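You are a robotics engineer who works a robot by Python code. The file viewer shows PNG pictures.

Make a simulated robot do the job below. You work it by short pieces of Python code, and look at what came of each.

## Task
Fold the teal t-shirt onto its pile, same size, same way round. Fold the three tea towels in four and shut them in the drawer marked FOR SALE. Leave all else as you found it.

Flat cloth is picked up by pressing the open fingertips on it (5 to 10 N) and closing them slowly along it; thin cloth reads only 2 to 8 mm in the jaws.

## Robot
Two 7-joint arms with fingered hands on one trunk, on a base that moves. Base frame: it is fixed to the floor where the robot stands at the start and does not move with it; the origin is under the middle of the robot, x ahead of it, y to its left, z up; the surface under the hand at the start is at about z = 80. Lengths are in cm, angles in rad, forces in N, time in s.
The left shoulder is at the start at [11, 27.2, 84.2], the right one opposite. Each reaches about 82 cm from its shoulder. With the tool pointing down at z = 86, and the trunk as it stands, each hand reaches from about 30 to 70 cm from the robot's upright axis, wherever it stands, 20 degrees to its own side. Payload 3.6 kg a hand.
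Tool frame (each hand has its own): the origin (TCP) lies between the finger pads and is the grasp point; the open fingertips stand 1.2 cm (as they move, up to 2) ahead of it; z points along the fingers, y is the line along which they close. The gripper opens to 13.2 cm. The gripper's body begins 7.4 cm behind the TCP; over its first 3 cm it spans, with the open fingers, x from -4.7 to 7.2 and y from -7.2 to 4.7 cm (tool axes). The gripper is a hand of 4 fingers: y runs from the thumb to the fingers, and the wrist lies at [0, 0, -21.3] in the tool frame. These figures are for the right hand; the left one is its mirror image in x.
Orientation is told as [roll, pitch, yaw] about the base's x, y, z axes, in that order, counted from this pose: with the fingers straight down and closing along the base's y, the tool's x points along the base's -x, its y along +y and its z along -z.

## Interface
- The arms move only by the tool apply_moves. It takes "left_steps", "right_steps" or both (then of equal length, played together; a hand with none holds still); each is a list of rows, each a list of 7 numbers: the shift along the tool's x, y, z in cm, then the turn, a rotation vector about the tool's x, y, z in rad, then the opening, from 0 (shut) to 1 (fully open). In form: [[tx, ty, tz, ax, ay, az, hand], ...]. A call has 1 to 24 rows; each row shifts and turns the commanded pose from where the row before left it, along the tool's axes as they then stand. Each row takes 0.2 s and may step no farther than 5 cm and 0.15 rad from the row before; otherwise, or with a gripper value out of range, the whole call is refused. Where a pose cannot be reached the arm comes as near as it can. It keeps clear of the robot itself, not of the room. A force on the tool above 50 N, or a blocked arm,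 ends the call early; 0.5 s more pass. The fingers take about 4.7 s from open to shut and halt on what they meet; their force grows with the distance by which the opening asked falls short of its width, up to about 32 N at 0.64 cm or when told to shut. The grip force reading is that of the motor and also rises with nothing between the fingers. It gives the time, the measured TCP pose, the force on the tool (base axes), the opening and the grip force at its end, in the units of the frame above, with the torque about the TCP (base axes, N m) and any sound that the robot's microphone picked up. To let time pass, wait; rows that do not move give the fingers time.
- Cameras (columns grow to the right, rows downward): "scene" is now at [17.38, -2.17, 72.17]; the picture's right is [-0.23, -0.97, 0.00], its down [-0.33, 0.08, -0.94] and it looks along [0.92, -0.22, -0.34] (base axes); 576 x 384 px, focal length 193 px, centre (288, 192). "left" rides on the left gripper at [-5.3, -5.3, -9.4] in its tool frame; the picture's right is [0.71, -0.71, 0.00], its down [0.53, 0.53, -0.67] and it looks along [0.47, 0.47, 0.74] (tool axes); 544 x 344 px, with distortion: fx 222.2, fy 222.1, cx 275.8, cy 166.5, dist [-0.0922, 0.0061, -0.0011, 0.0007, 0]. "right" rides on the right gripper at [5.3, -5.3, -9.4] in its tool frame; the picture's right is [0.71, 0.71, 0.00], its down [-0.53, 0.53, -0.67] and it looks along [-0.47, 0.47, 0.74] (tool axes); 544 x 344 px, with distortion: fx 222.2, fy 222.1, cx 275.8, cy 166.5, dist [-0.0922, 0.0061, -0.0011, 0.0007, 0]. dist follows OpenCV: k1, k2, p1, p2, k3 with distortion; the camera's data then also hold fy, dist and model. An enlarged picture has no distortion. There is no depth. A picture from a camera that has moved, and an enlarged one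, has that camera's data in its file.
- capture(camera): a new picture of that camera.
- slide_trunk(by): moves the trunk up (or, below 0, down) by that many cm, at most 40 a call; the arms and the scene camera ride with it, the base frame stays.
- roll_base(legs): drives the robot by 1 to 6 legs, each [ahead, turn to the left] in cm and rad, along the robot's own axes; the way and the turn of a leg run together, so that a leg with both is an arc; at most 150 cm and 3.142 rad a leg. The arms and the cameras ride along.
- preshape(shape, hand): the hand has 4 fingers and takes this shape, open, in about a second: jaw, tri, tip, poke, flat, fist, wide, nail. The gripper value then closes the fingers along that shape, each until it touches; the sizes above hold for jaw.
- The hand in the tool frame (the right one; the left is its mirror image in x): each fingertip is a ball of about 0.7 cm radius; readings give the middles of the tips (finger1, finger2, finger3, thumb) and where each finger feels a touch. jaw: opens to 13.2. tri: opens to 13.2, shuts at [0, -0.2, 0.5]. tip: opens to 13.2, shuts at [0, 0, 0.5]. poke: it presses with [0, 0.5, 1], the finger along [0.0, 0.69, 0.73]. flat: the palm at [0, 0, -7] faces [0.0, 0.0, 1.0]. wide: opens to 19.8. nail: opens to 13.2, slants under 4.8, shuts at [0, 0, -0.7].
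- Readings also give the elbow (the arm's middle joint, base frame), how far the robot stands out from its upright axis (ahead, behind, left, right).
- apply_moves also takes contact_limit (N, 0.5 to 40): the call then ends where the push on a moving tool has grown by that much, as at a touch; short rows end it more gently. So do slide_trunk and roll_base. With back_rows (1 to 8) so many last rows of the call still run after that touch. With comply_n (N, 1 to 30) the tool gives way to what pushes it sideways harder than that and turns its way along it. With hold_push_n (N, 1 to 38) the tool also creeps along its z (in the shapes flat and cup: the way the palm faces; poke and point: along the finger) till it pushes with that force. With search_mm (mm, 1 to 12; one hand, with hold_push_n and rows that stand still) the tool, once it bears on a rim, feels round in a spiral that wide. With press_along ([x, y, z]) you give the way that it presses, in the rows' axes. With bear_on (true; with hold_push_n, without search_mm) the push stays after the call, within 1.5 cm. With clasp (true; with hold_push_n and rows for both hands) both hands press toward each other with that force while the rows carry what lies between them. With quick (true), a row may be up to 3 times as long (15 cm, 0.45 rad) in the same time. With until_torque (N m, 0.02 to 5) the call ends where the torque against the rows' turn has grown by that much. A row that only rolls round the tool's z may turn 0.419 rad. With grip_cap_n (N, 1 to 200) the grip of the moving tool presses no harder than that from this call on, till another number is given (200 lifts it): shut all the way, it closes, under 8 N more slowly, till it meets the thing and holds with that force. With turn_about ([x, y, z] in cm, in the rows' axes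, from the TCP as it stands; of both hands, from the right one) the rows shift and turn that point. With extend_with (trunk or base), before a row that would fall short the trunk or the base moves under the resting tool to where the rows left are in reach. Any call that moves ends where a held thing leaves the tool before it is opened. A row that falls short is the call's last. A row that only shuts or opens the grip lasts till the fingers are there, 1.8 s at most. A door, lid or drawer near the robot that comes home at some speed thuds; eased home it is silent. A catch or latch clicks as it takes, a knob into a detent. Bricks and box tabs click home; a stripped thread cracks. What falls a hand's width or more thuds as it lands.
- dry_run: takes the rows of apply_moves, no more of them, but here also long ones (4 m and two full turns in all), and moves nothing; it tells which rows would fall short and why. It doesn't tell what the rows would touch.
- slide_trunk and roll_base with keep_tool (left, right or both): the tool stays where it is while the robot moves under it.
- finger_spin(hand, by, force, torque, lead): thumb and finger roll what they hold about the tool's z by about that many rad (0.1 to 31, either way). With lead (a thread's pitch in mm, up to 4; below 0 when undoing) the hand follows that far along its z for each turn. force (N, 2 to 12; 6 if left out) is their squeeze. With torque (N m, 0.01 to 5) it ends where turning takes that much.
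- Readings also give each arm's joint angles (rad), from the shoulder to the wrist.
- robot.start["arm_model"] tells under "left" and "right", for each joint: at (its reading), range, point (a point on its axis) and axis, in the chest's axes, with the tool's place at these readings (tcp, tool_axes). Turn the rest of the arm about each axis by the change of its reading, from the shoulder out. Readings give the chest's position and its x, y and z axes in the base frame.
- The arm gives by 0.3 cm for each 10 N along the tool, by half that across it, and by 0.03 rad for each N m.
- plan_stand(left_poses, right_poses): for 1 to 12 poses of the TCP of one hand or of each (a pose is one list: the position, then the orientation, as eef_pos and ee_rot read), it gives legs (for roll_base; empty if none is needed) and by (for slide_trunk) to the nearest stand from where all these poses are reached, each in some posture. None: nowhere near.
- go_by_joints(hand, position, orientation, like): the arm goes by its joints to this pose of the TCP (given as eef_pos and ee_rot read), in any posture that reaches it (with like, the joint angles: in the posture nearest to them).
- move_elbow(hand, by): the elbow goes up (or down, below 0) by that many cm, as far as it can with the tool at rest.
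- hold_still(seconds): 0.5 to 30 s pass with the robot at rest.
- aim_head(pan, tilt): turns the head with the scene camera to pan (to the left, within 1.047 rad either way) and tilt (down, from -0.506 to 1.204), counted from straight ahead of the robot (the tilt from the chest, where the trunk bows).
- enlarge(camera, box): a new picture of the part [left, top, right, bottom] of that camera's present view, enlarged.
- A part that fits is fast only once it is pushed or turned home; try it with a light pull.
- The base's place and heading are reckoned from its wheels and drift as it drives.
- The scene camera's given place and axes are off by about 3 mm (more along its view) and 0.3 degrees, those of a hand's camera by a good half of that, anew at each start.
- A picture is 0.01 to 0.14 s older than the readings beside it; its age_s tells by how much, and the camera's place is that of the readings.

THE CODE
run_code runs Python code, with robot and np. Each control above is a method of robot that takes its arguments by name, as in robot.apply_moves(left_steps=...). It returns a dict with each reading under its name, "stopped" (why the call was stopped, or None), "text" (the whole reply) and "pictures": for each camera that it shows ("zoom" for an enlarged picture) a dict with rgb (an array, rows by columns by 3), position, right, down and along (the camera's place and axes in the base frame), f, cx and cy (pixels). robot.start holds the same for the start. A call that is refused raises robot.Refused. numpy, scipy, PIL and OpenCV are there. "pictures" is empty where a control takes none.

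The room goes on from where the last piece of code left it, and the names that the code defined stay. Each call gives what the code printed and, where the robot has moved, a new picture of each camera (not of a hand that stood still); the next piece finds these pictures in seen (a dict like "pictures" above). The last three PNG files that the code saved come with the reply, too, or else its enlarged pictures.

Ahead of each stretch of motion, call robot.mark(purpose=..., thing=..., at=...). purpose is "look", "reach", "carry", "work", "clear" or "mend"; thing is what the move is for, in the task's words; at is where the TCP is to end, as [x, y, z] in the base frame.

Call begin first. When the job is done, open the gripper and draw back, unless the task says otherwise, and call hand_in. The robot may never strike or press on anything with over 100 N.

Request:
begin()

```text
The code runs in /workdir/runs/start0.
clock: 0.0
left_eef_pos: [50.51, 28.03, 83.64]
left_ee_rot: [-0.002, 0.001, -0.005]
left_contact_force: [0.0, 0.0, 0.0]
left_wrist_torque: [0.0, 0.0, 0.0]
left_gripper_width: 13.19
left_finger_force: 0.0
left_shape: jaw
left_fingertips: [[-7.32, 0.01, 0.45], [-0.02, 7.26, 0.55], [7.34, 0.0, 0.5], [0.0, -7.35, 0.46]]
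left_joint angles: [2.44, 1.326, -1.679, 1.667, 2.105, -1.7, 2.389]
left_elbow: [29.31, 47.09, 99.91]
right_eef_pos: [44.97, -17.35, 86.61]
right_ee_rot: [-0.002, 0.005, 0.007]
right_contact_force: [0.0, 0.0, 0.0]
right_wrist_torque: [0.0, 0.0, 0.0]
right_gripper_width: 13.19
right_finger_force: 0.0
right_shape: jaw
right_fingertips: [[7.29, -0.02, 0.45], [-0.01, 7.26, 0.5], [-7.2, 0.04, 0.46], [-0.01, -7.24, 0.52]]
right_joint angles: [2.536, 1.148, -1.581, 1.761, 2.238, -1.688, -0.438]
right_elbow: [31.0, -42.2, 103.1]
trunk travel left (down, up): [-9.6, 58.0]
robot x, y, heading: [0.03, -0.19, 0.001]
stands out: [59.0, 26.0, 55.0, 49.0]
chest position: [6.86, 0.01, 81.85]
chest axes: [[0.9464, 0.0, -0.3231], [0.0, 1.0, 0.0], [0.3231, 0.0, 0.9464]]
head pan, tilt: [-0.234, 0.344]
at 0 s; pictures: scene, right, left
```

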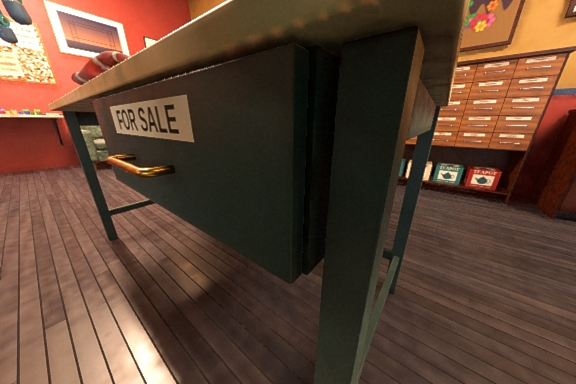

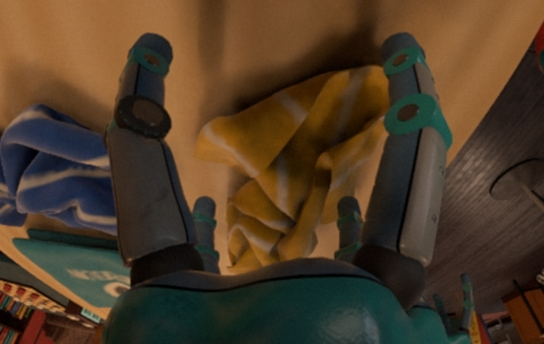

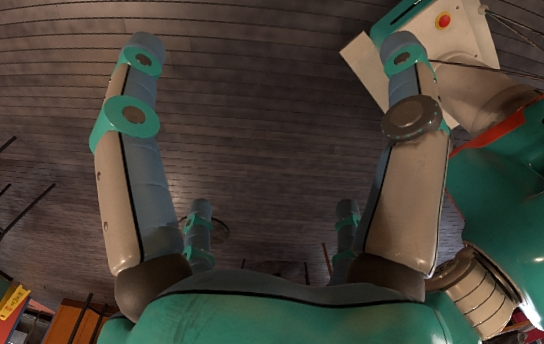

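```python
import json
s=robot.start
for k,v in s.items():
    if k not in('pictures','text'): print(k,v)
for k,v in s['pictures'].items():
    print(k,{a:b for a,b in v.items() if a!='rgb'})
print([m for m in dir(robot) if not m.startswith('_')])
```

```text
stopped None
clock 0.0
left_eef_pos [50.51, 28.03, 83.64]
left_ee_rot [-0.002, 0.001, -0.005]
left_contact_force [0.0, 0.0, 0.0]
left_wrist_torque [0.0, 0.0, 0.0]
left_gripper_width 13.19
left_finger_force 0.0
left_shape jaw
left_fingertips [[-7.32, 0.01, 0.45], [-0.02, 7.26, 0.55], [7.34, 0.0, 0.5], [0.0, -7.35, 0.46]]
left_joint angles [2.44, 1.326, -1.679, 1.667, 2.105, -1.7, 2.389]
left_elbow [29.31, 47.09, 99.91]
right_eef_pos [44.97, -17.35, 86.61]
right_ee_rot [-0.002, 0.005, 0.007]
right_contact_force [0.0, 0.0, 0.0]
right_wrist_torque [0.0, 0.0, 0.0]
right_gripper_width 13.19
right_finger_force 0.0
right_shape jaw
right_fingertips [[7.29, -0.02, 0.45], [-0.01, 7.26, 0.5], [-7.2, 0.04, 0.46], [-0.01, -7.24, 0.52]]
right_joint angles [2.536, 1.148, -1.581, 1.761, 2.238, -1.688, -0.438]
right_elbow [31.0, -42.2, 103.1]
trunk travel left (down, up) [-9.6, 58.0]
robot x, y, heading [0.03, -0.19, 0.001]
stands out [59.0, 26.0, 55.0, 49.0]
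chest position [6.86, 0.01, 81.85]
chest axes [[0.9464, 0.0, -0.3231], [0.0, 1.0, 0.0], [0.3231, 0.0, 0.9464]]
head pan, tilt [-0.234, 0.344]
arm_model {'left': {'at': [2.4398, 1.32697, -1.67901, 1.66679, 2.10539, -1.69995, 2.38848], 'range': [[-1.15192, 2.96706], [-0.40143, 2.56563], [-2.56563, 2.56563], [0.03491, 2.51327], [-2.86234, 2.86234], [-2.00713, 2.00713], [-3.00197, 3.00197]], 'point': [[1.86, 21.46, 0.12], [3.15, 27.21, 3.51], [6.27, 33.77, 9.41], [15.39, 47.15, 24.36], [22.03, 42.29, 29.44], [33.71, 28.06, 36.11], [35.48, 28.05, 30.9]], 'axis': [[0.0004, -0.9553, -0.2955], [-0.7644, -0.1908, 0.6159], [-0.3333, -0.7008, -0.6307], [0.7003, 0.2639, -0.6633], [-0.5964, 0.7269, -0.3405], [-0.6943, -0.68, -0.2355], [-0.3224, 0.0015, 0.9466]], 'slides': [False, False, False, False, False, False, False], 'tcp': [40.58, 28.03, 15.96], 'tool_axes': [[-0.9466, 0.0052, -0.3225], [0.0054, 1.0, 0.0003], [0.3224, -0.0015, -0.9466]]}, 'right': {'at': [2.53544, 1.14843, -1.58162, 1.76156, 2.23821, -1.68738, -0.4379], 'range': [[-1.15192, 2.96706], [-0.40143, 2.56563], [-2.56563, 2.56563], [0.03491, 2.51327], [-2.86234, 2.86234], [-2.00713, 2.00713], [-3.00197, 3.00197]], 'point': [[1.86, -21.46, 0.12], [3.0, -27.18, 3.62], [6.52, -32.39, 10.56], [15.99, -42.17, 27.88], [20.6, -34.99, 32.43], [27.58, -17.31, 37.15], [29.34, -17.32, 31.93]], 'axis': [[-0.0003, -0.9553, 0.2955], [0.8225, -0.1683, -0.5433], [0.3758, -0.5562, 0.7413], [-0.8178, 0.1772, 0.5475], [0.3567, 0.9027, 0.2407], [0.8609, -0.4177, 0.2906], [0.3189, -0.0021, -0.9478]], 'slides': [False, False, False, False, False, False, False], 'tcp': [34.37, -17.36, 16.97], 'tool_axes': [[-0.9478, -0.007, -0.3189], [-0.0059, 1.0, -0.0043], [0.3189, -0.0021, -0.9478]]}}
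scene {'position': array([17.38, -2.17, 72.17]), 'right': array([-2.322e-01, -9.727e-01,  3.000e-04]), 'down': array([-0.3296,  0.0784, -0.9409]), 'along': array([ 0.9151, -0.2185, -0.3388]), 'f': 193.0, 'cx': 288.0, 'cy': 192.0, 'age_s': 0.035}
right {'position': array([ 39.73, -22.62,  95.99]), 'right': array([-0.7119,  0.7023,  0.0016]), 'down': array([0.5253, 0.5309, 0.6649]), 'along': array([ 0.4661,  0.4743, -0.7469]), 'f': 222.2, 'cx': 275.8, 'cy': 166.5, 'fy': 222.1, 'dist': array([-0.0922,  0.0061, -0.0011,  0.0007,  0.    ]), 'model': 'radial', 'age_s': 0.049}
left {'position': array([55.79, 22.71, 92.87]), 'right': array([-0.711 , -0.7032,  0.0015]), 'down': array([-0.5226,  0.5297,  0.6681]), 'along': array([-0.4706,  0.4742, -0.7441]), 'f': 222.2, 'cx': 275.8, 'cy': 166.5, 'fy': 222.1, 'dist': array([-0.0922,  0.0061, -0.0011,  0.0007,  0.    ]), 'model': 'radial', 'age_s': 0.041}
['Refused', 'start']
at 0 s; pictures: none, as the robot has not moved
```

```python
import numpy as np, cv2
from PIL import Image
from scipy.spatial.transform import Rotation as Rot
np.set_printoptions(precision=2,suppress=True,linewidth=160)
robot.mark(purpose="look",thing="table with t-shirt and tea towels",at=[45,-17,126])
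r=robot.slide_trunk(by=40)
print(r['text'])
r=robot.aim_head(pan=-0.234,tilt=0.6)
print(r['text'])
```

```text
clock: 5.5
left_eef_pos: [50.62, 28.09, 123.49]
left_ee_rot: [-0.005, -0.002, -0.005]
left_contact_force: [-0.1, -0.1, 0.0]
left_wrist_torque: [0.0, -0.01, 0.0]
left_gripper_width: 13.19
left_finger_force: 0.1
left_shape: jaw
left_fingertips: [[-7.32, 0.01, 0.45], [-0.02, 7.26, 0.55], [7.34, 0.0, 0.5], [0.0, -7.35, 0.46]]
left_joint angles: [1.717, 1.031, -1.115, 1.342, 1.808, -1.929, 2.311]
left_elbow: [28.91, 44.21, 134.1]
right_eef_pos: [45.04, -17.31, 126.51]
right_ee_rot: [0.0, 0.009, 0.009]
right_contact_force: [0.7, 0.0, 0.3]
right_wrist_torque: [0.0, 0.09, 0.0]
right_gripper_width: 13.19
right_finger_force: 0.1
right_shape: jaw
right_fingertips: [[7.29, -0.02, 0.45], [-0.01, 7.26, 0.5], [-7.2, 0.04, 0.46], [-0.01, -7.24, 0.52]]
right_joint angles: [1.775, 0.857, -0.983, 1.477, 1.883, -2.007, -0.463]
right_elbow: [31.19, -39.2, 135.1]
trunk travel left (down, up): [-49.6, 18.0]
robot x, y, heading: [0.03, -0.19, 0.001]
stands out: [59.0, 26.0, 51.0, 47.0]
chest position: [0.37, 0.02, 121.8]
chest axes: [[0.9999, 0.0, -0.012], [0.0, 1.0, -0.0001], [0.012, 0.0001, 0.9999]]
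head pan, tilt: [-0.234, 0.344]
clock: 6.7
left_eef_pos: [50.62, 28.02, 123.62]
left_ee_rot: [-0.005, -0.002, -0.005]
left_contact_force: [0.3, -0.1, -0.4]
left_wrist_torque: [0.0, 0.05, 0.0]
left_gripper_width: 13.19
left_finger_force: 0.0
left_shape: jaw
left_fingertips: [[-7.32, 0.01, 0.45], [-0.02, 7.26, 0.55], [7.34, 0.0, 0.5], [0.0, -7.35, 0.46]]
left_joint angles: [1.721, 1.028, -1.117, 1.335, 1.808, -1.93, 2.311]
left_elbow: [28.92, 44.1, 134.17]
right_eef_pos: [45.01, -17.32, 126.59]
right_ee_rot: [0.0, 0.009, 0.009]
right_contact_force: [0.5, -0.1, 0.0]
right_wrist_torque: [0.0, 0.07, 0.0]
right_gripper_width: 13.19
right_finger_force: 0.1
right_shape: jaw
right_fingertips: [[7.29, -0.02, 0.45], [-0.01, 7.26, 0.5], [-7.2, 0.04, 0.46], [-0.01, -7.24, 0.52]]
right_joint angles: [1.777, 0.857, -0.983, 1.475, 1.885, -2.009, -0.463]
right_elbow: [31.19, -39.2, 135.1]
trunk travel left (down, up): [-49.6, 18.0]
robot x, y, heading: [0.03, -0.19, 0.001]
stands out: [59.0, 26.0, 51.0, 47.0]
chest position: [0.35, 0.01, 121.8]
chest axes: [[0.9999, 0.0, -0.0119], [0.0, 1.0, 0.0], [0.0119, 0.0, 0.9999]]
head pan, tilt: [-0.234, 0.602]
at 7 s; pictures: scene, right, left
```

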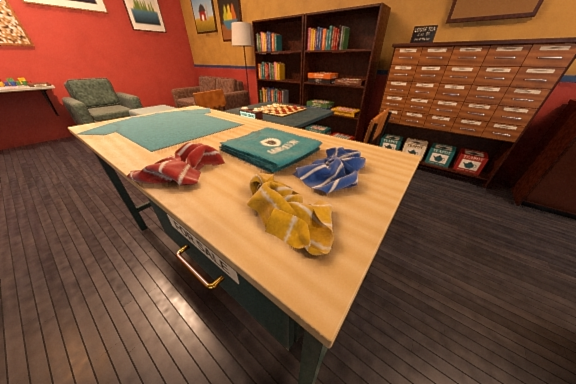

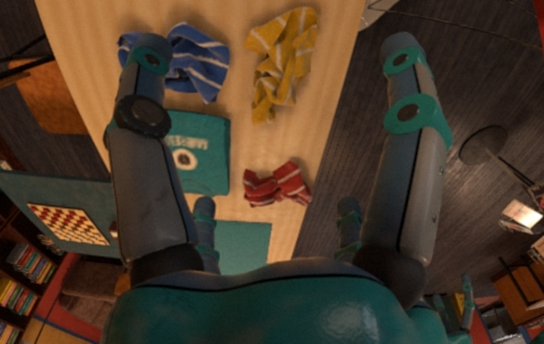

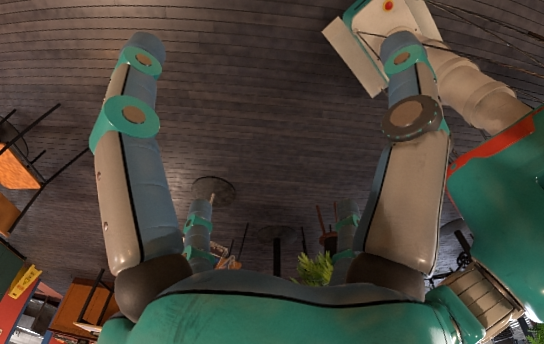

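```python
def ray(p,u,v):
    u=np.asarray(u,float);v=np.asarray(v,float)
    x=(u-p['cx'])/p['f']; y=(v-p['cy'])/p.get('fy',p['f'])
    if 'dist' in p and p['dist'] is not None:
        K=np.array([[p['f'],0,p['cx']],[0,p.get('fy',p['f']),p['cy']],[0,0,1]])
        q=cv2.undistortPoints(np.array([[[float(u),float(v)]]]),K,np.array(p['dist'],float))[0,0]
        x,y=q
    d=np.array(p['along'])+x*np.array(p['right'])+y*np.array(p['down'])
    return np.array(p['position'],float),d/np.linalg.norm(d)
def onz(p,u,v,z=80):
    o,d=ray(p,u,v); return o+d*(z-o[2])/d[2]
def proj(p,P):
    P=np.asarray(P,float)-np.array(p['position'])
    zc=P@np.array(p['along']); x=P@np.array(p['right'])/zc; y=P@np.array(p['down'])/zc
    ok=zc>0.5
    if 'dist' in p and p['dist'] is not None:
        k1,k2,p1,p2,k3=p['dist']; r2=x*x+y*y
        ok=ok&(r2<3.2)
        g=1+k1*r2+k2*r2*r2+k3*r2**3
        x,y=x*g+2*p1*x*y+p2*(r2+2*x*x), y*g+p1*(r2+2*y*y)+2*p2*x*y
    u=p['cx']+p['f']*x; v=p['cy']+p.get('fy',p['f'])*y
    return np.where(ok,u,-1e4),np.where(ok,v,-1e4)
def save(img,name):
    Image.fromarray(np.ascontiguousarray(img).astype(np.uint8)).save(name)
p=robot.capture(camera='scene')['pictures']['scene']
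print({a:b for a,b in p.items() if a!='rgb'})
P0=p
z=robot.enlarge(camera='scene',box=[50,80,430,360])['pictures']['zoom']
print({a:b for a,b in z.items() if a!='rgb'},z['rgb'].shape)
save(z['rgb'],'a.png')
z2=robot.enlarge(camera='scene',box=[60,90,280,170])['pictures']['zoom']
print({a:b for a,b in z2.items() if a!='rgb'},z2['rgb'].shape)
save(z2['rgb'],'b.png')
z3=robot.enlarge(camera='scene',box=[210,110,380,200])['pictures']['zoom']
save(z3['rgb'],'c.png')
for uv in [(331,346),(421,156),(68,127)]: print(onz(p,*uv))
```

```text
{'position': array([ 16.24,  -2.06, 111.17]), 'right': array([-0.23, -0.97,  0.  ]), 'down': array([-0.55,  0.13, -0.82]), 'along': array([ 0.8 , -0.19, -0.57]), 'f': 193.0, 'cx': 288.0, 'cy': 192.0, 'age_s': 0.045}
{'position': array([ 16.24,  -2.06, 111.17]), 'right': array([-0.23, -0.97,  0.  ]), 'down': array([-0.55,  0.13, -0.82]), 'along': array([ 0.8 , -0.19, -0.57]), 'f': 264.7, 'cx': 353.8, 'cy': 153.6, 'age_s': 0.045} (384, 576, 3)
{'position': array([ 16.24,  -2.06, 111.17]), 'right': array([-0.23, -0.97,  0.  ]), 'down': array([-0.55,  0.13, -0.82]), 'along': array([ 0.8 , -0.19, -0.57]), 'f': 505.4, 'cx': 596.9, 'cy': 354.3, 'age_s': 0.045} (384, 576, 3)
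[24.12 -9.78 80.  ]
[ 72.39 -68.93  80.  ]
[150.92  91.89  80.  ]
at 7 s; pictures: a.png, b.png, c.png
```

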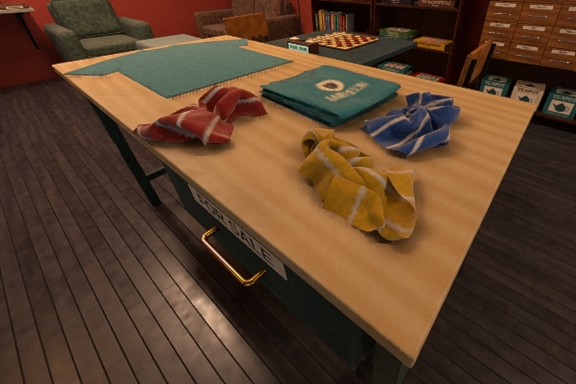

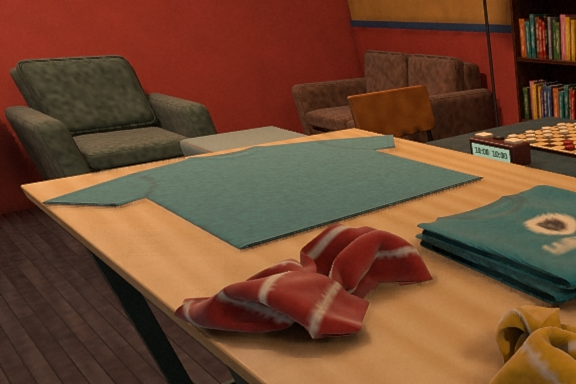

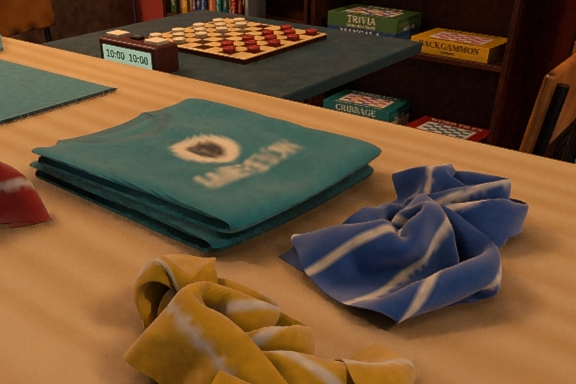

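```python
class Frame:
    def __init__(s,ox,oy,th): s.o=np.array([ox,oy,0.]); s.th=th; s.R=Rot.from_euler('z',th).as_matrix()
    def w(s,P): return np.asarray(P,float)@s.R.T+s.o
    def t(s,P): return (np.asarray(P,float)-s.o)@s.R
TF=Frame(24.1,-9.8,np.radians(-51.0))
def topview(pics,xr,yr,z=80,sc=5,grid=10,F=None):
    # picture: up = +X(table), left = +Y(table)
    F=F or TF
    H=int((xr[1]-xr[0])*sc);W=int((yr[1]-yr[0])*sc)
    X=xr[1]-(np.arange(H)+.5)/sc; Y=yr[1]-(np.arange(W)+.5)/sc
    XX,YY=np.meshgrid(X,Y,indexing='ij')
    P=F.w(np.stack([XX,YY,np.full_like(XX,z)],-1))
    out=np.zeros((H,W,3),np.uint8); best=np.zeros((H,W))
    for p in pics:
        u,v=proj(p,P); h,w=p['rgb'].shape[:2]
        ok=(u>=1)&(u<w-2)&(v>=1)&(v<h-2)&(p['f']>best)
        im=cv2.remap(p['rgb'],(u-.5).astype(np.float32),(v-.5).astype(np.float32),cv2.INTER_CUBIC)
        out[ok]=im[ok]; best[ok]=p['f']
    if grid:
        o2=out.copy()
        for x in range(int(np.ceil(xr[0]/grid))*grid,int(xr[1])+1,grid):
            r=int((xr[1]-x)*sc); cv2.line(o2,(0,r),(W,r),(255,255,255),1)
        for y in range(int(np.ceil(yr[0]/grid))*grid,int(yr[1])+1,grid):
            c=int((yr[1]-y)*sc); cv2.line(o2,(c,0),(c,H),(255,255,255),1)
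        out=cv2.addWeighted(out,.75,o2,.25,0)
        for x in range(int(np.ceil(xr[0]/grid))*grid,int(xr[1])+1,grid):
            r=int((xr[1]-x)*sc); cv2.putText(out,str(x),(2,r-2),0,.4,(255,255,0),1)
        for y in range(int(np.ceil(yr[0]/grid))*grid,int(yr[1])+1,grid):
            c=int((yr[1]-y)*sc); cv2.putText(out,str(y),(c+2,H-4),0,.4,(255,255,0),1)
    return out
def tiles(box,nx,ny,cam='scene'):
    l,t,r,b=box; out=[]
    for i in range(nx):
        for j in range(ny):
            w=(r-l)/nx;h=(b-t)/ny
            bx=[max(0,l+i*w-3),max(0,t+j*h-3),min(576,l+(i+1)*w+3),min(384,t+(j+1)*h+3)]
            out.append(robot.enlarge(camera=cam,box=[int(x) for x in bx])['pictures']['zoom'])
    return out
T0=tiles([60,95,430,355],4,4)
save(topview([P0]+T0,(-10,90),(-10,175),sc=6),'a.png')
save(topview([P0]+T0,(25,75),(25,80),z=83,sc=14,grid=5),'b.png')
```

```text
at 7 s; pictures: a.png, b.png
```

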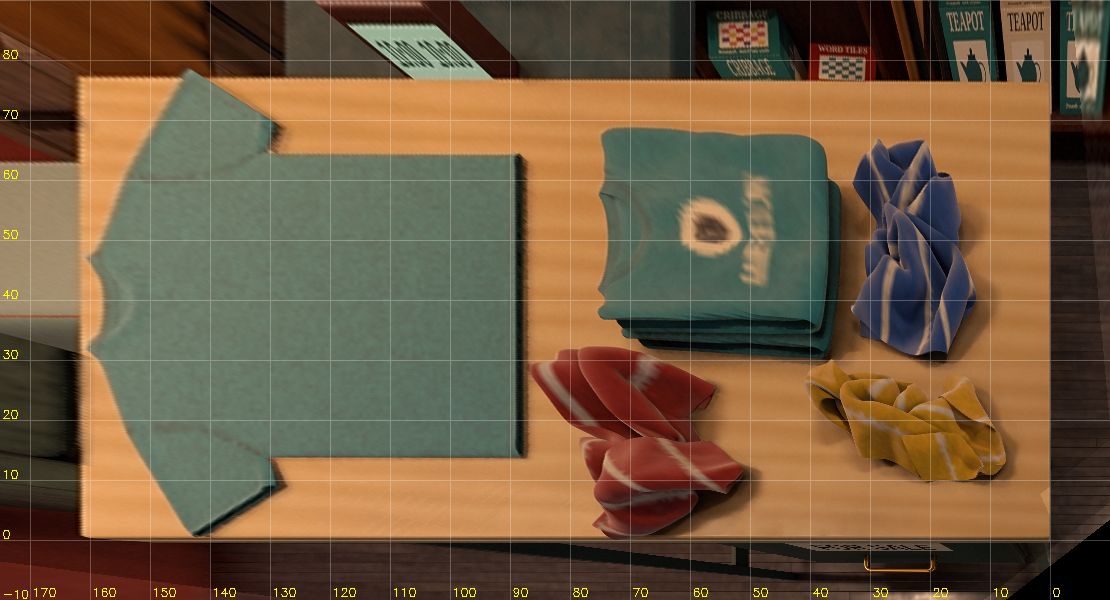

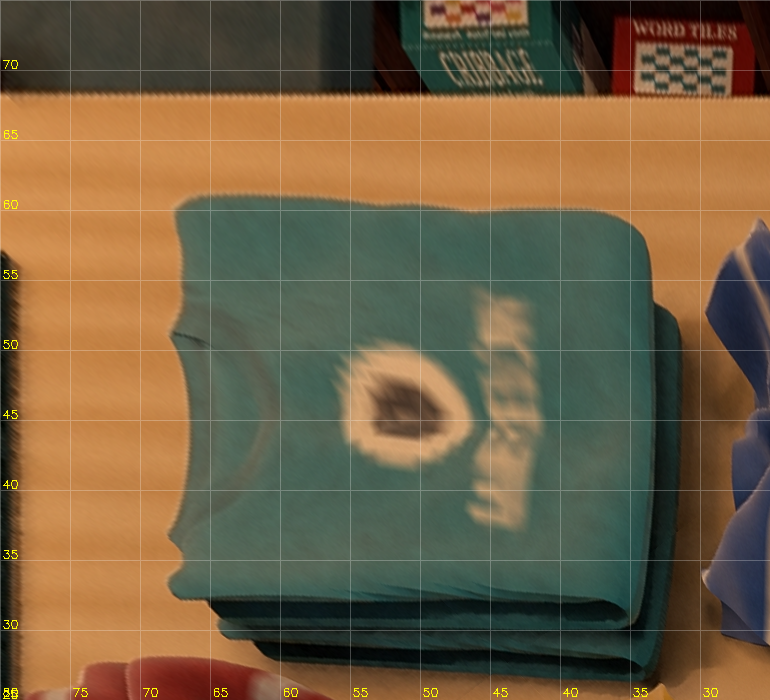

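```python
robot.mark(purpose="look",thing="floor along the table",at=[45,-17,126])
r=robot.aim_head(pan=0.75,tilt=0.6)
P1=robot.capture(camera='scene')['pictures']['scene']
PL=robot.capture(camera='left')['pictures']['left']
PR=robot.capture(camera='right')['pictures']['right']
save(topview([P1],(-200,150),(-100,300),z=0,sc=2.2,grid=20),'a.png')
save(topview([PL],(-200,150),(-100,300),z=0,sc=2.2,grid=20),'b.png')
z=robot.enlarge(camera='left',box=[300,0,544,200])['pictures']['zoom']
save(z['rgb'],'c.png')
```

```text
at 8 s; pictures: scene, a.png, b.png, c.png
```

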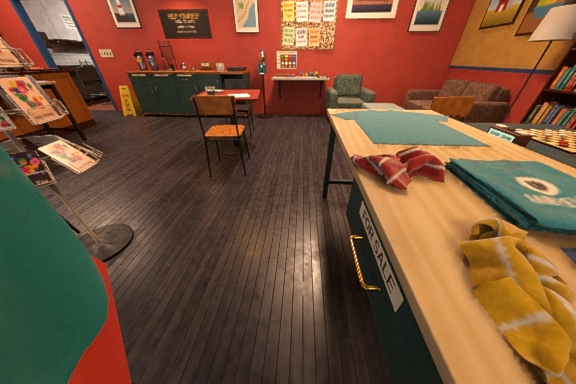

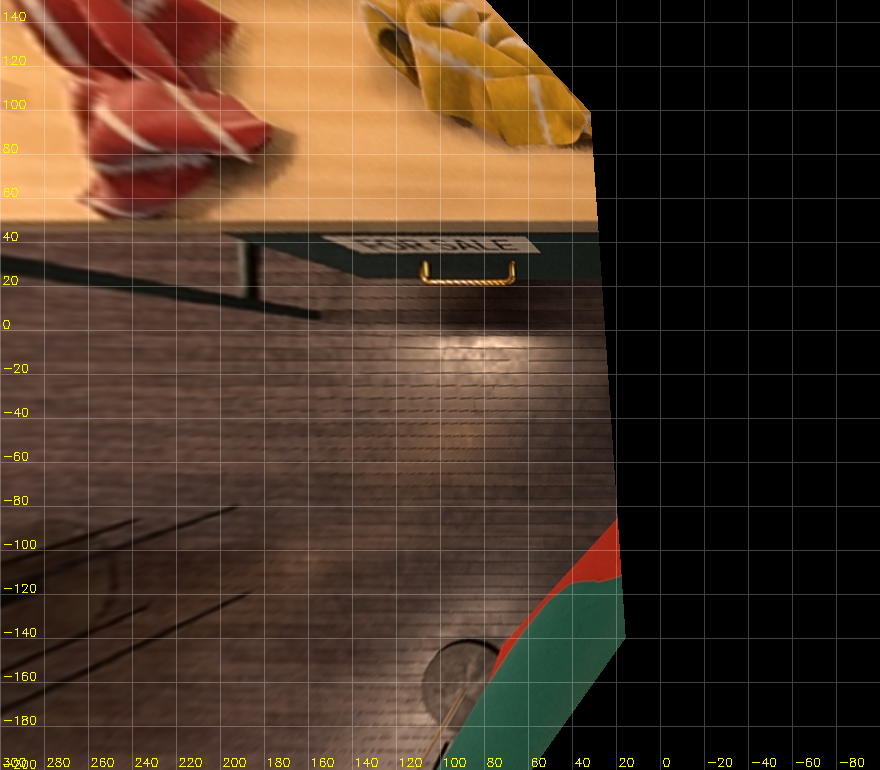

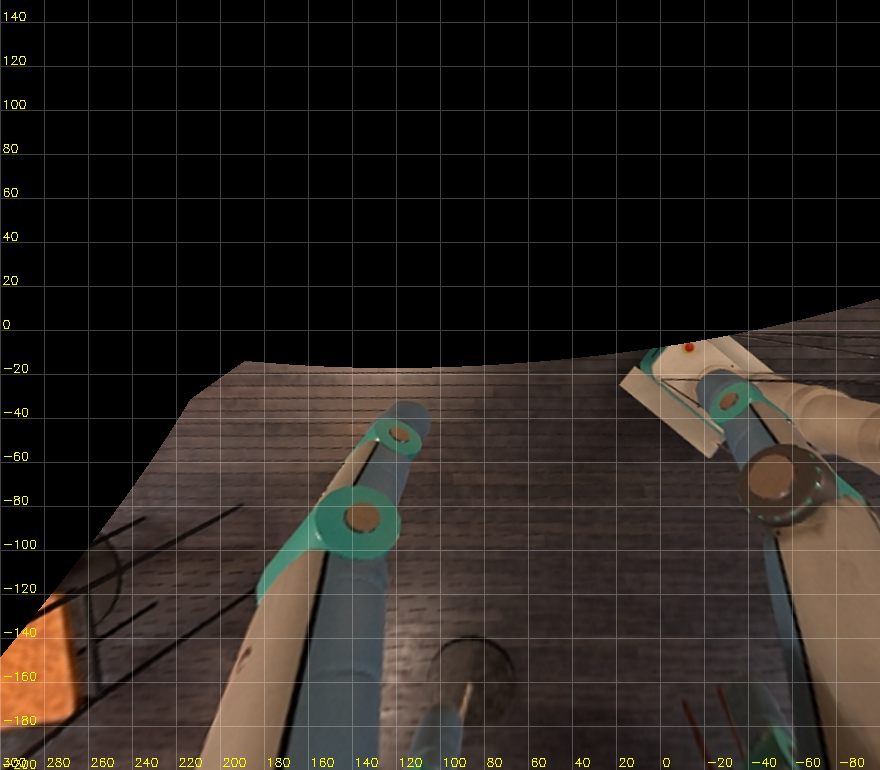

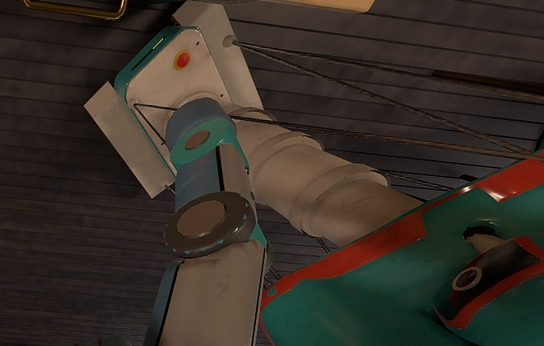

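```python
z=robot.enlarge(camera='left',box=[330,0,544,130])['pictures']['zoom']
save(cv2.resize(z['rgb'],None,fx=2,fy=2,interpolation=cv2.INTER_CUBIC),'a.png')
ZL=z
z=robot.enlarge(camera='left',box=[400,80,544,344])['pictures']['zoom']
save(cv2.resize(z['rgb'],None,fx=2,fy=2,interpolation=cv2.INTER_CUBIC),'b.png')
save(topview([P0,PR]+T0,(60,220),(-40,300),z=74,sc=3,grid=20),'c.png')
def tp(X,Y,Z,yaw=0):
    return list(TF.w([X,Y,Z]))+[0,0,TF.th+yaw]
for X in (20,40,50,60):
    try:
        r=robot.plan_stand(left_poses=[tp(X,140,81)],right_poses=[tp(X,92,81)])
        print(X,r['text'])
    except Exception as e: print(e)
```

```text
20 legs: [[0.0, 0.567], [97.79, 0.0], [0.0, -1.091]]
by: -10.0
40 legs: [[0.0, 0.571], [124.82, 0.0], [0.0, -1.618]]
by: -20.0
50 legs: None
by: None
60 legs: None
by: None
at 8 s; pictures: scene, a.png, b.png, c.png
```

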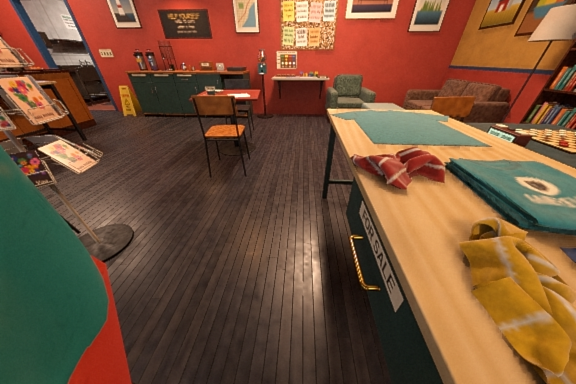

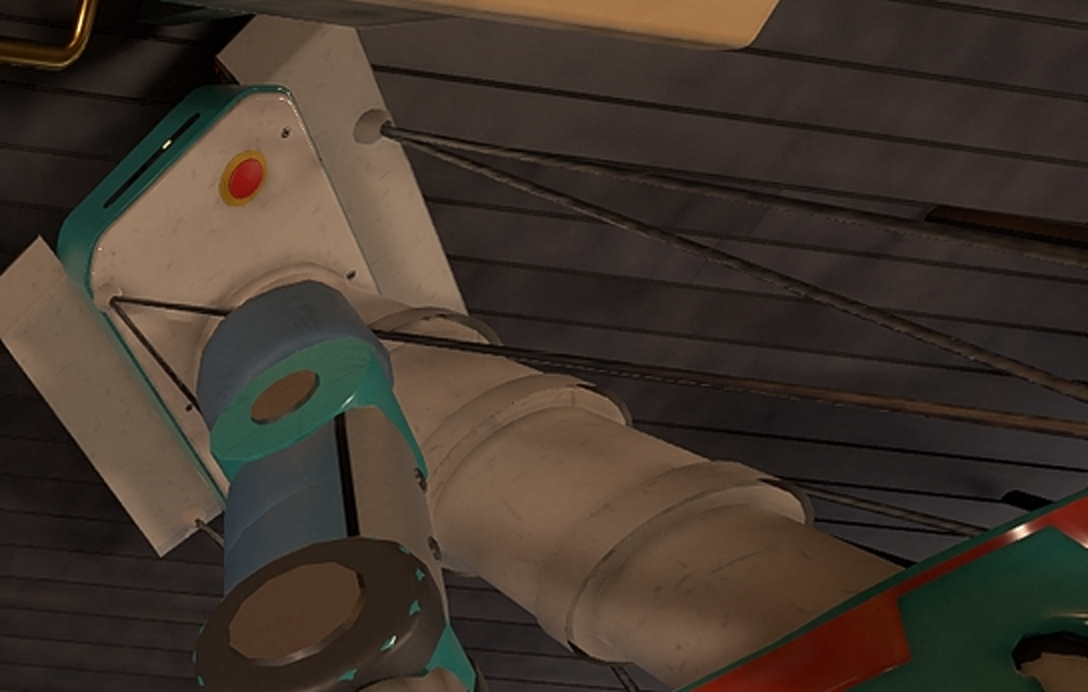

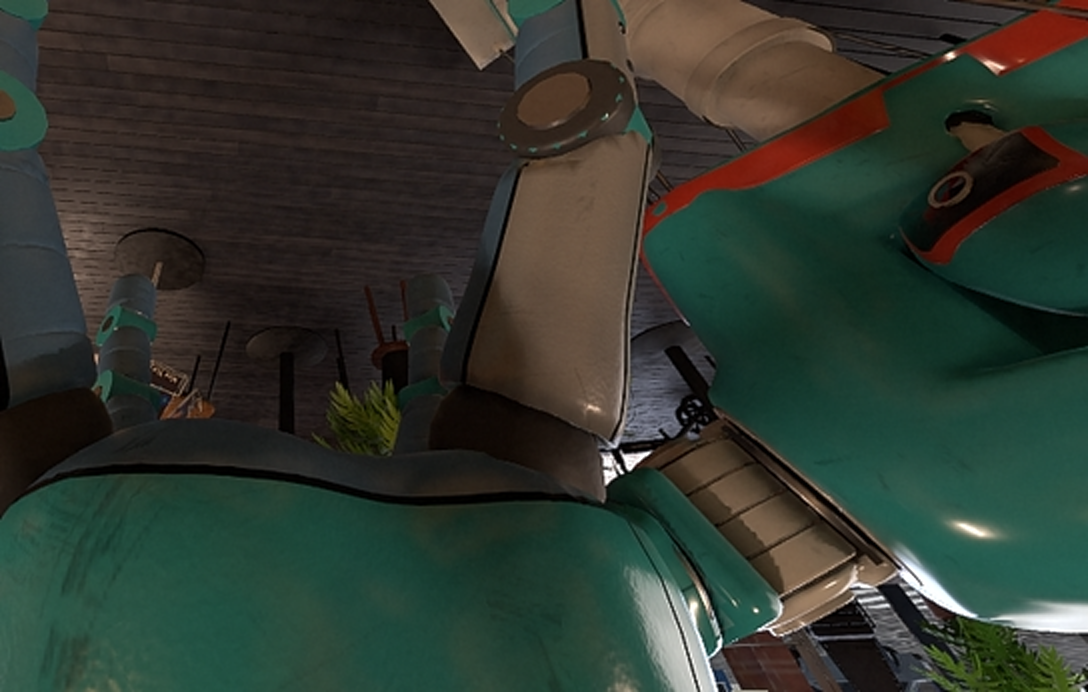

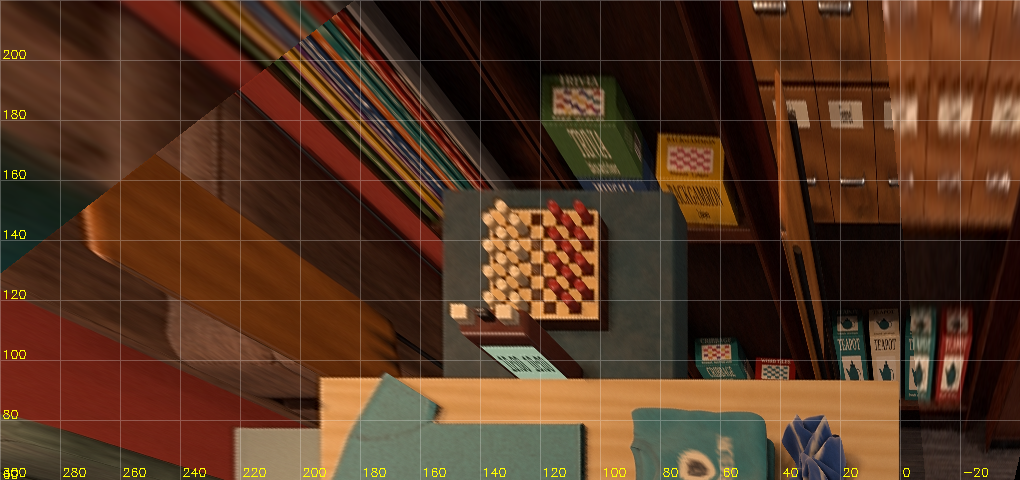

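```python
print({a:b for a,b in ZL.items() if a!='rgb'})
for name,uv,zs in [('anchorR',(385,128),(15,20,25)),('anchorL',(110,298),(20,25,30)),('trackFL',(40,237),(10,15,20)),('trackFR',(255,15),(10,15,20)),('bodyFR',(285,88),(20,25,30)),('bodyFL',(62,240),(20,25,30))]:
    print(name,[onz(ZL,uv[0]/2,uv[1]/2,z) for z in zs])
im=cv2.resize(ZL['rgb'],None,fx=2,fy=2,interpolation=cv2.INTER_CUBIC).copy()
for zz in (40,60,80):
  for rad,c in ((10,(255,255,0)),(15,(0,255,255))):
    a=np.linspace(0,2*np.pi,60); u,v=proj(ZL,np.stack([rad*np.cos(a),rad*np.sin(a),a*0+zz],1))
    cv2.polylines(im,[np.stack([u*2,v*2],1).astype(np.int32)],True,c,1)
save(im,'a.png')
# drawer geometry by triangulation
def tri(obs):
    A=np.zeros((3,3));b=np.zeros(3)
    for p,u,v in obs:
        o,d=ray(p,u,v);M=np.eye(3)-np.outer(d,d);A+=M;b+=M@o
    X=np.linalg.solve(A,b)
    err=[np.linalg.norm(np.cross(X-ray(p,u,v)[0],ray(p,u,v)[1])) for p,u,v in obs]
    return X,np.array(err)
S0=robot.start['pictures']['scene']
save(cv2.resize(S0['rgb'],None,fx=2,fy=2,interpolation=cv2.INTER_CUBIC),'b.png')
save(cv2.resize(P0['rgb'],None,fx=2,fy=2,interpolation=cv2.INTER_CUBIC),'c.png')
```

```text
{'position': array([ 55.84,  22.72, 132.91]), 'right': array([-0.71, -0.7 ,  0.  ]), 'down': array([-0.52,  0.53,  0.66]), 'along': array([-0.47,  0.47, -0.75]), 'f': 403.5, 'cx': -99.3, 'cy': 405.2, 'age_s': 0.037}
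anchorR [array([  7.25, -21.14,  15.  ]), array([  9.31, -19.28,  20.  ]), array([ 11.37, -17.42,  25.  ])]
anchorL [array([16.5 ,  9.69, 20.  ]), array([18.25, 10.27, 25.  ]), array([19.99, 10.84, 30.  ])]
trackFL [array([25.01, 11.22, 10.  ]), array([26.26, 11.68, 15.  ]), array([27.52, 12.15, 20.  ])]
trackFR [array([ 25.06, -16.56,  10.  ]), array([ 26.31, -14.96,  15.  ]), array([ 27.56, -13.36,  20.  ])]
bodyFR [array([ 20.07, -13.13,  20.  ]), array([ 21.66, -11.54,  25.  ]), array([23.24, -9.95, 30.  ])]
bodyFL [array([25.48, 10.53, 20.  ]), array([26.82, 11.07, 25.  ]), array([28.17, 11.61, 30.  ])]
at 8 s; pictures: a.png, b.png, c.png
```

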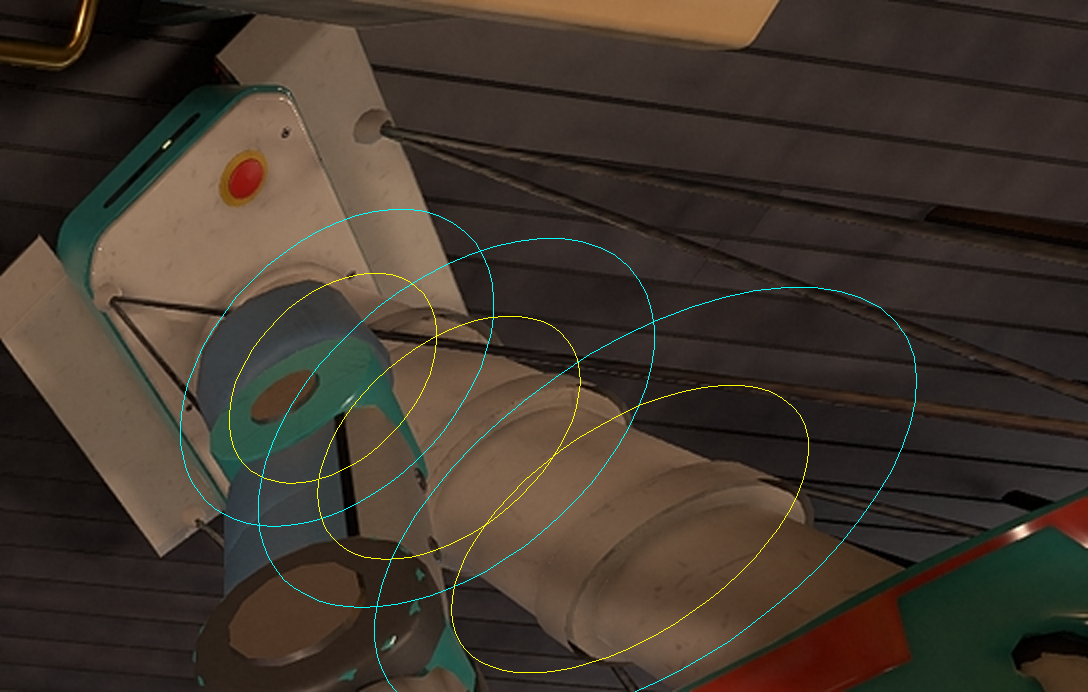

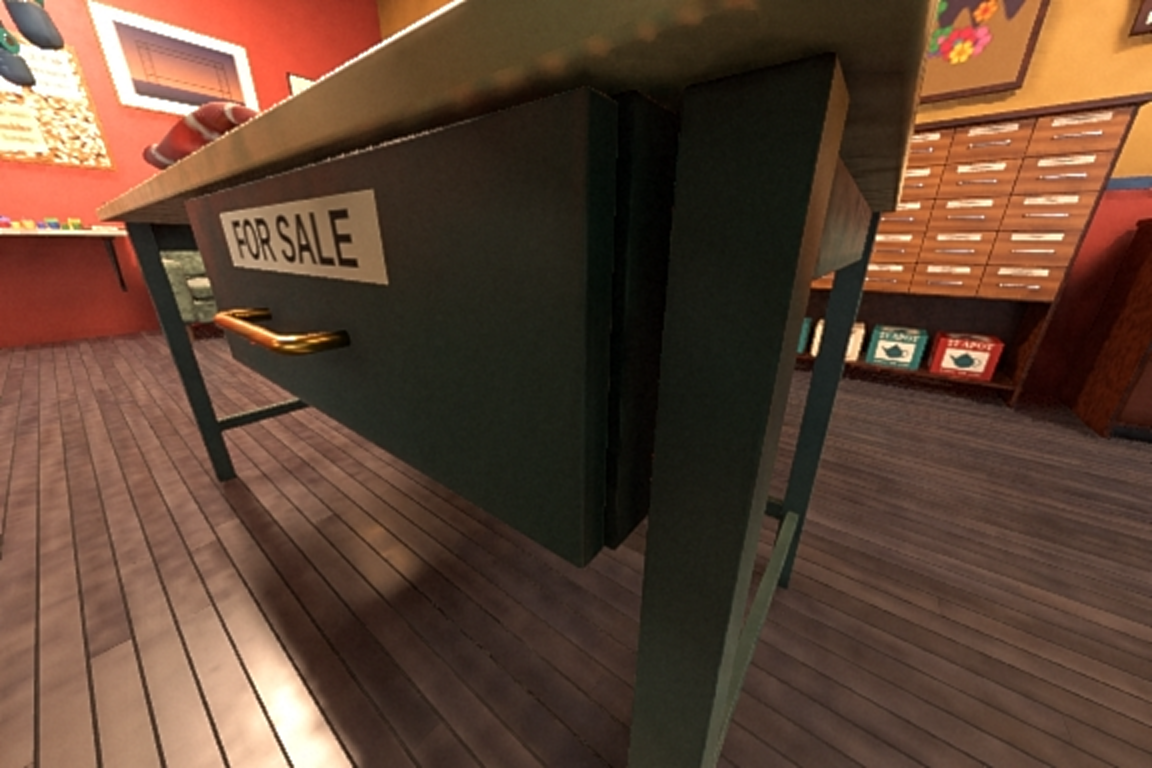

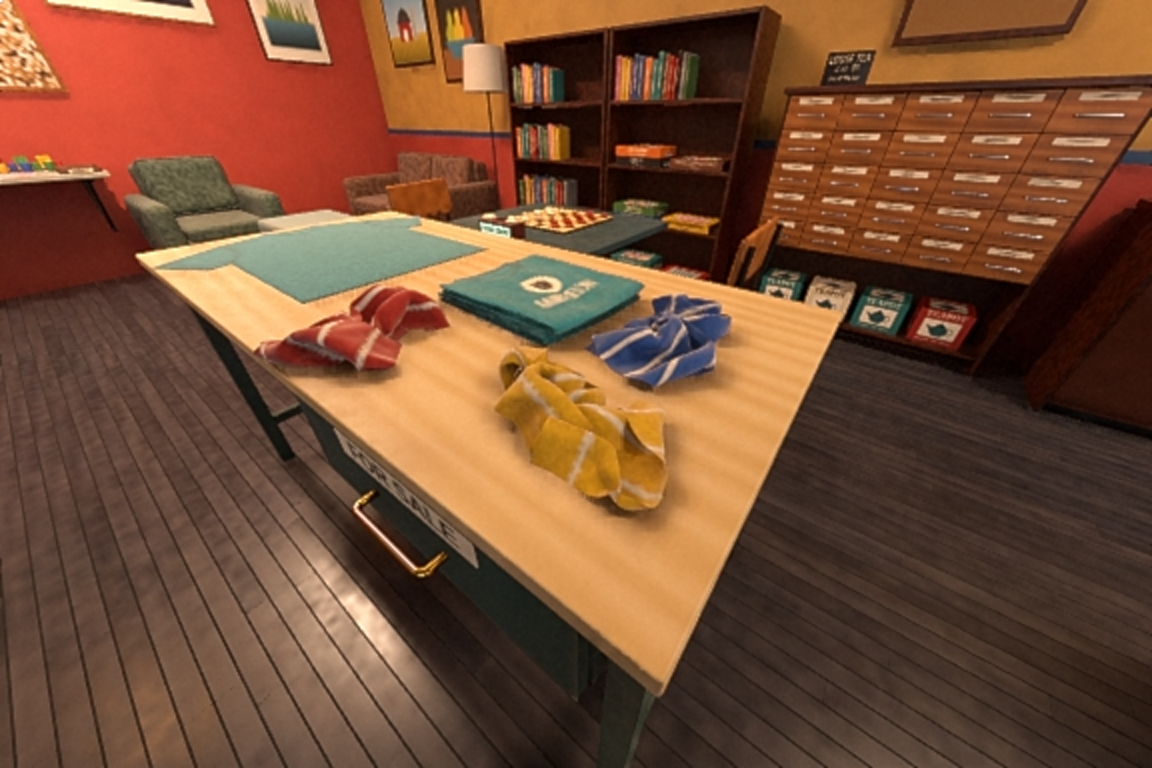

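```python
for name,a,b in [('handle near mount',(346,339),(445,556)),('handle far mount',(270,314),(375,493)),('label br',(388,285),(478,568)),('front br',(582,566),(579,697)),('table far corner top',(97,208),(136,254))]:
    X,e=tri([(S0,a[0]/2,a[1]/2),(P0,b[0]/2,b[1]/2)]); print(name,TF.t(X),e)
def onplaneX(p,u,v,Xp):
    o,d=ray(p,u,v); o=TF.t(o); d=d@TF.R; return o+d*(Xp-o[0])/d[0]
for Xp in (2,3,4):
    print(Xp,[onplaneX(S0,u/2,v/2,Xp) for u,v in [(586,85),(582,566),(185,200),(233,358)]])
AM=robot.start['arm_model']
def fk(side,q):
    m=AM[side]; R=np.eye(3); t=np.zeros(3); pts=[];axs=[]
    for i in range(7):
        p=R@np.array(m['point'][i])+t; a=R@np.array(m['axis'][i]); a/=np.linalg.norm(a)
        pts.append(p);axs.append(a)
        Ri=Rot.from_rotvec(a*(q[i]-m['at'][i])).as_matrix()
        R=Ri@R; t=Ri@(t-p)+p
    return R@np.array(m['tcp'])+t, R@np.array(m['tool_axes']).T, np.array(pts),np.array(axs)
R0=np.diag([-1.,1,-1])
def rotm(rpy): return Rot.from_euler('xyz',rpy).as_matrix()@R0
def rpy(R): return Rot.from_matrix(R@R0.T).as_euler('xyz')
for side in ('left','right'):
    p,R,pts,ax=fk(side,r0[side+'_joint angles']) if 'r0' in dir() else fk(side,robot.start[side+'_joint angles'])
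    C=np.array(robot.start['chest axes']).T
    print(side,C@p+robot.start['chest position'],rpy(C@R))
r=robot.hold_still(seconds=0.5) if False else None
```

```text
handle near mount [ 1.   28.62 65.95] [0.06 0.06]
handle far mount [ 1.   44.86 66.02] [0.19 0.19]
label br [ 1.22 21.86 70.02] [0. 0.]
front br [ 1.75  8.24 57.42] [0.11 0.11]
table far corner top [  0.51 158.33  80.8 ] [0.03 0.03]
2 [array([ 2.  ,  8.53, 77.06]), array([ 2.  ,  8.55, 57.04]), array([ 2.  , 69.66, 77.37]), array([ 2.  , 70.37, 57.06])]
3 [array([ 3.  ,  9.26, 77.46]), array([ 3.  ,  9.29, 55.79]), array([ 3.  , 75.43, 77.8 ]), array([ 3.  , 76.19, 55.82])]
4 [array([ 4.  , 10.  , 77.87]), array([ 4.  , 10.03, 54.55]), array([ 4.  , 81.19, 78.22]), array([ 4.  , 82.01, 54.58])]
left [50.42 28.01 83.84] [-0.    0.   -0.01]
right [ 44.87 -17.34  86.85] [-0.    0.    0.01]
at 8 s; pictures: none, as the robot has not moved
```

```python
def simlegs(pose,legs,n=8):
    x,y,h=pose; out=[]
    for a,t in legs:
        for i in range(n*10):
            h+=t/(n*20); x+=a/(n*10)*np.cos(h); y+=a/(n*10)*np.sin(h); h+=t/(n*20)
            if i%10==9: out.append((x,y,h))
    return np.array(out)
ST=dict(r)  if r else None
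legs=[[-18,0.35],[20,0.48],[101,0],[37,-1.72]]
b=TF.t([0.03,-0.19,0]); pose=(b[0],b[1],0.001-TF.th)
path=simlegs(pose,legs)
for x,y,h in path[::2]:
    c=np.array([[26,22],[26,-22],[-26,-22],[-26,22]])@np.array([[np.cos(h),np.sin(h)],[-np.sin(h),np.cos(h)]])+[x,y]
    print(round(x,1),round(y,1),round(np.degrees(h)),c[np.argmax(c[:,0])])
print(path[-1])
```

```text
-24.0 -14.4 54 [ 9.15 -6.59]
-26.5 -18.2 59 [ 5.83 -7.45]
-28.7 -22.1 64 [ 2.59 -8.61]
-30.5 -26.2 69 [ -0.53 -10.04]
-30.5 -25.9 75 [-2.41 -6.75]
-29.5 -21.1 81 [-3.87  1.37]
-29.0 -16.1 88 [-6.29  9.25]
-29.2 -11.1 95 [ -4.95 -35.  ]
-31.4 3.9 99 [ -5.75 -18.53]
-35.2 28.8 99 [-9.53  6.43]
-39.0 53.8 99 [-13.31  31.4 ]
-42.7 78.8 99 [-17.09  56.36]
-44.8 95.9 86 [-21.19 120.39]
-42.3 104.7 62 [-10.58 117.13]
-36.3 111.7 37 [ -2.3  109.74]
-28.0 115.5 12 [ 2.14 99.58]
[-23.38 115.99   0.  ]
at 8 s; pictures: none, as the robot has not moved
```

```python
robot.mark(purpose="reach",thing="teal t-shirt",at=list(TF.w([22,99,126])))
r=robot.roll_base(legs=[[-18,0.35],[20,0.48],[102,0],[37,-1.72]])
print(r['text'])
r=robot.aim_head(pan=0,tilt=0.7)
ST=r
P2=robot.capture(camera='scene')['pictures']['scene']
T2=tiles([0,80,576,384],5,3)
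save(topview([P2]+T2,(-10,90),(20,175),sc=7),'a.png')
```

```text
clock: 20.9
left_eef_pos: [159.58, 65.64, 123.74]
left_ee_rot: [-0.007, -0.002, -0.866]
left_contact_force: [0.8, 0.8, 0.1]
left_wrist_torque: [-0.08, 0.09, -0.02]
left_gripper_width: 13.19
left_finger_force: 0.1
left_shape: jaw
left_fingertips: [[-7.32, 0.01, 0.45], [-0.02, 7.26, 0.55], [7.34, 0.0, 0.5], [0.0, -7.35, 0.46]]
left_joint angles: [1.723, 1.026, -1.115, 1.333, 1.808, -1.936, 2.314]
left_elbow: [157.61, 92.02, 134.2]
right_eef_pos: [121.45, 40.38, 126.79]
right_ee_rot: [-0.005, 0.005, -0.851]
right_contact_force: [0.8, 0.9, -0.1]
right_wrist_torque: [-0.1, 0.09, 0.0]
right_gripper_width: 13.19
right_finger_force: 0.1
right_shape: jaw
right_fingertips: [[7.29, -0.02, 0.45], [-0.01, 7.26, 0.5], [-7.2, 0.04, 0.46], [-0.01, -7.24, 0.52]]
right_joint angles: [1.777, 0.86, -0.981, 1.478, 1.883, -2.012, -0.464]
right_elbow: [95.7, 36.2, 135.09]
trunk travel left (down, up): [-49.5, 18.0]
robot x, y, heading: [105.75, 85.32, -0.859]
stands out: [58.0, 26.0, 51.0, 46.0]
chest position: [105.67, 85.6, 121.81]
chest axes: [[0.6503, -0.7596, -0.0095], [0.7596, 0.6503, -0.0036], [0.0089, -0.0049, 0.9999]]
head pan, tilt: [0.749, 0.602]
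cut short: leg 4
at 22 s; pictures: scene, right, left, a.png
```

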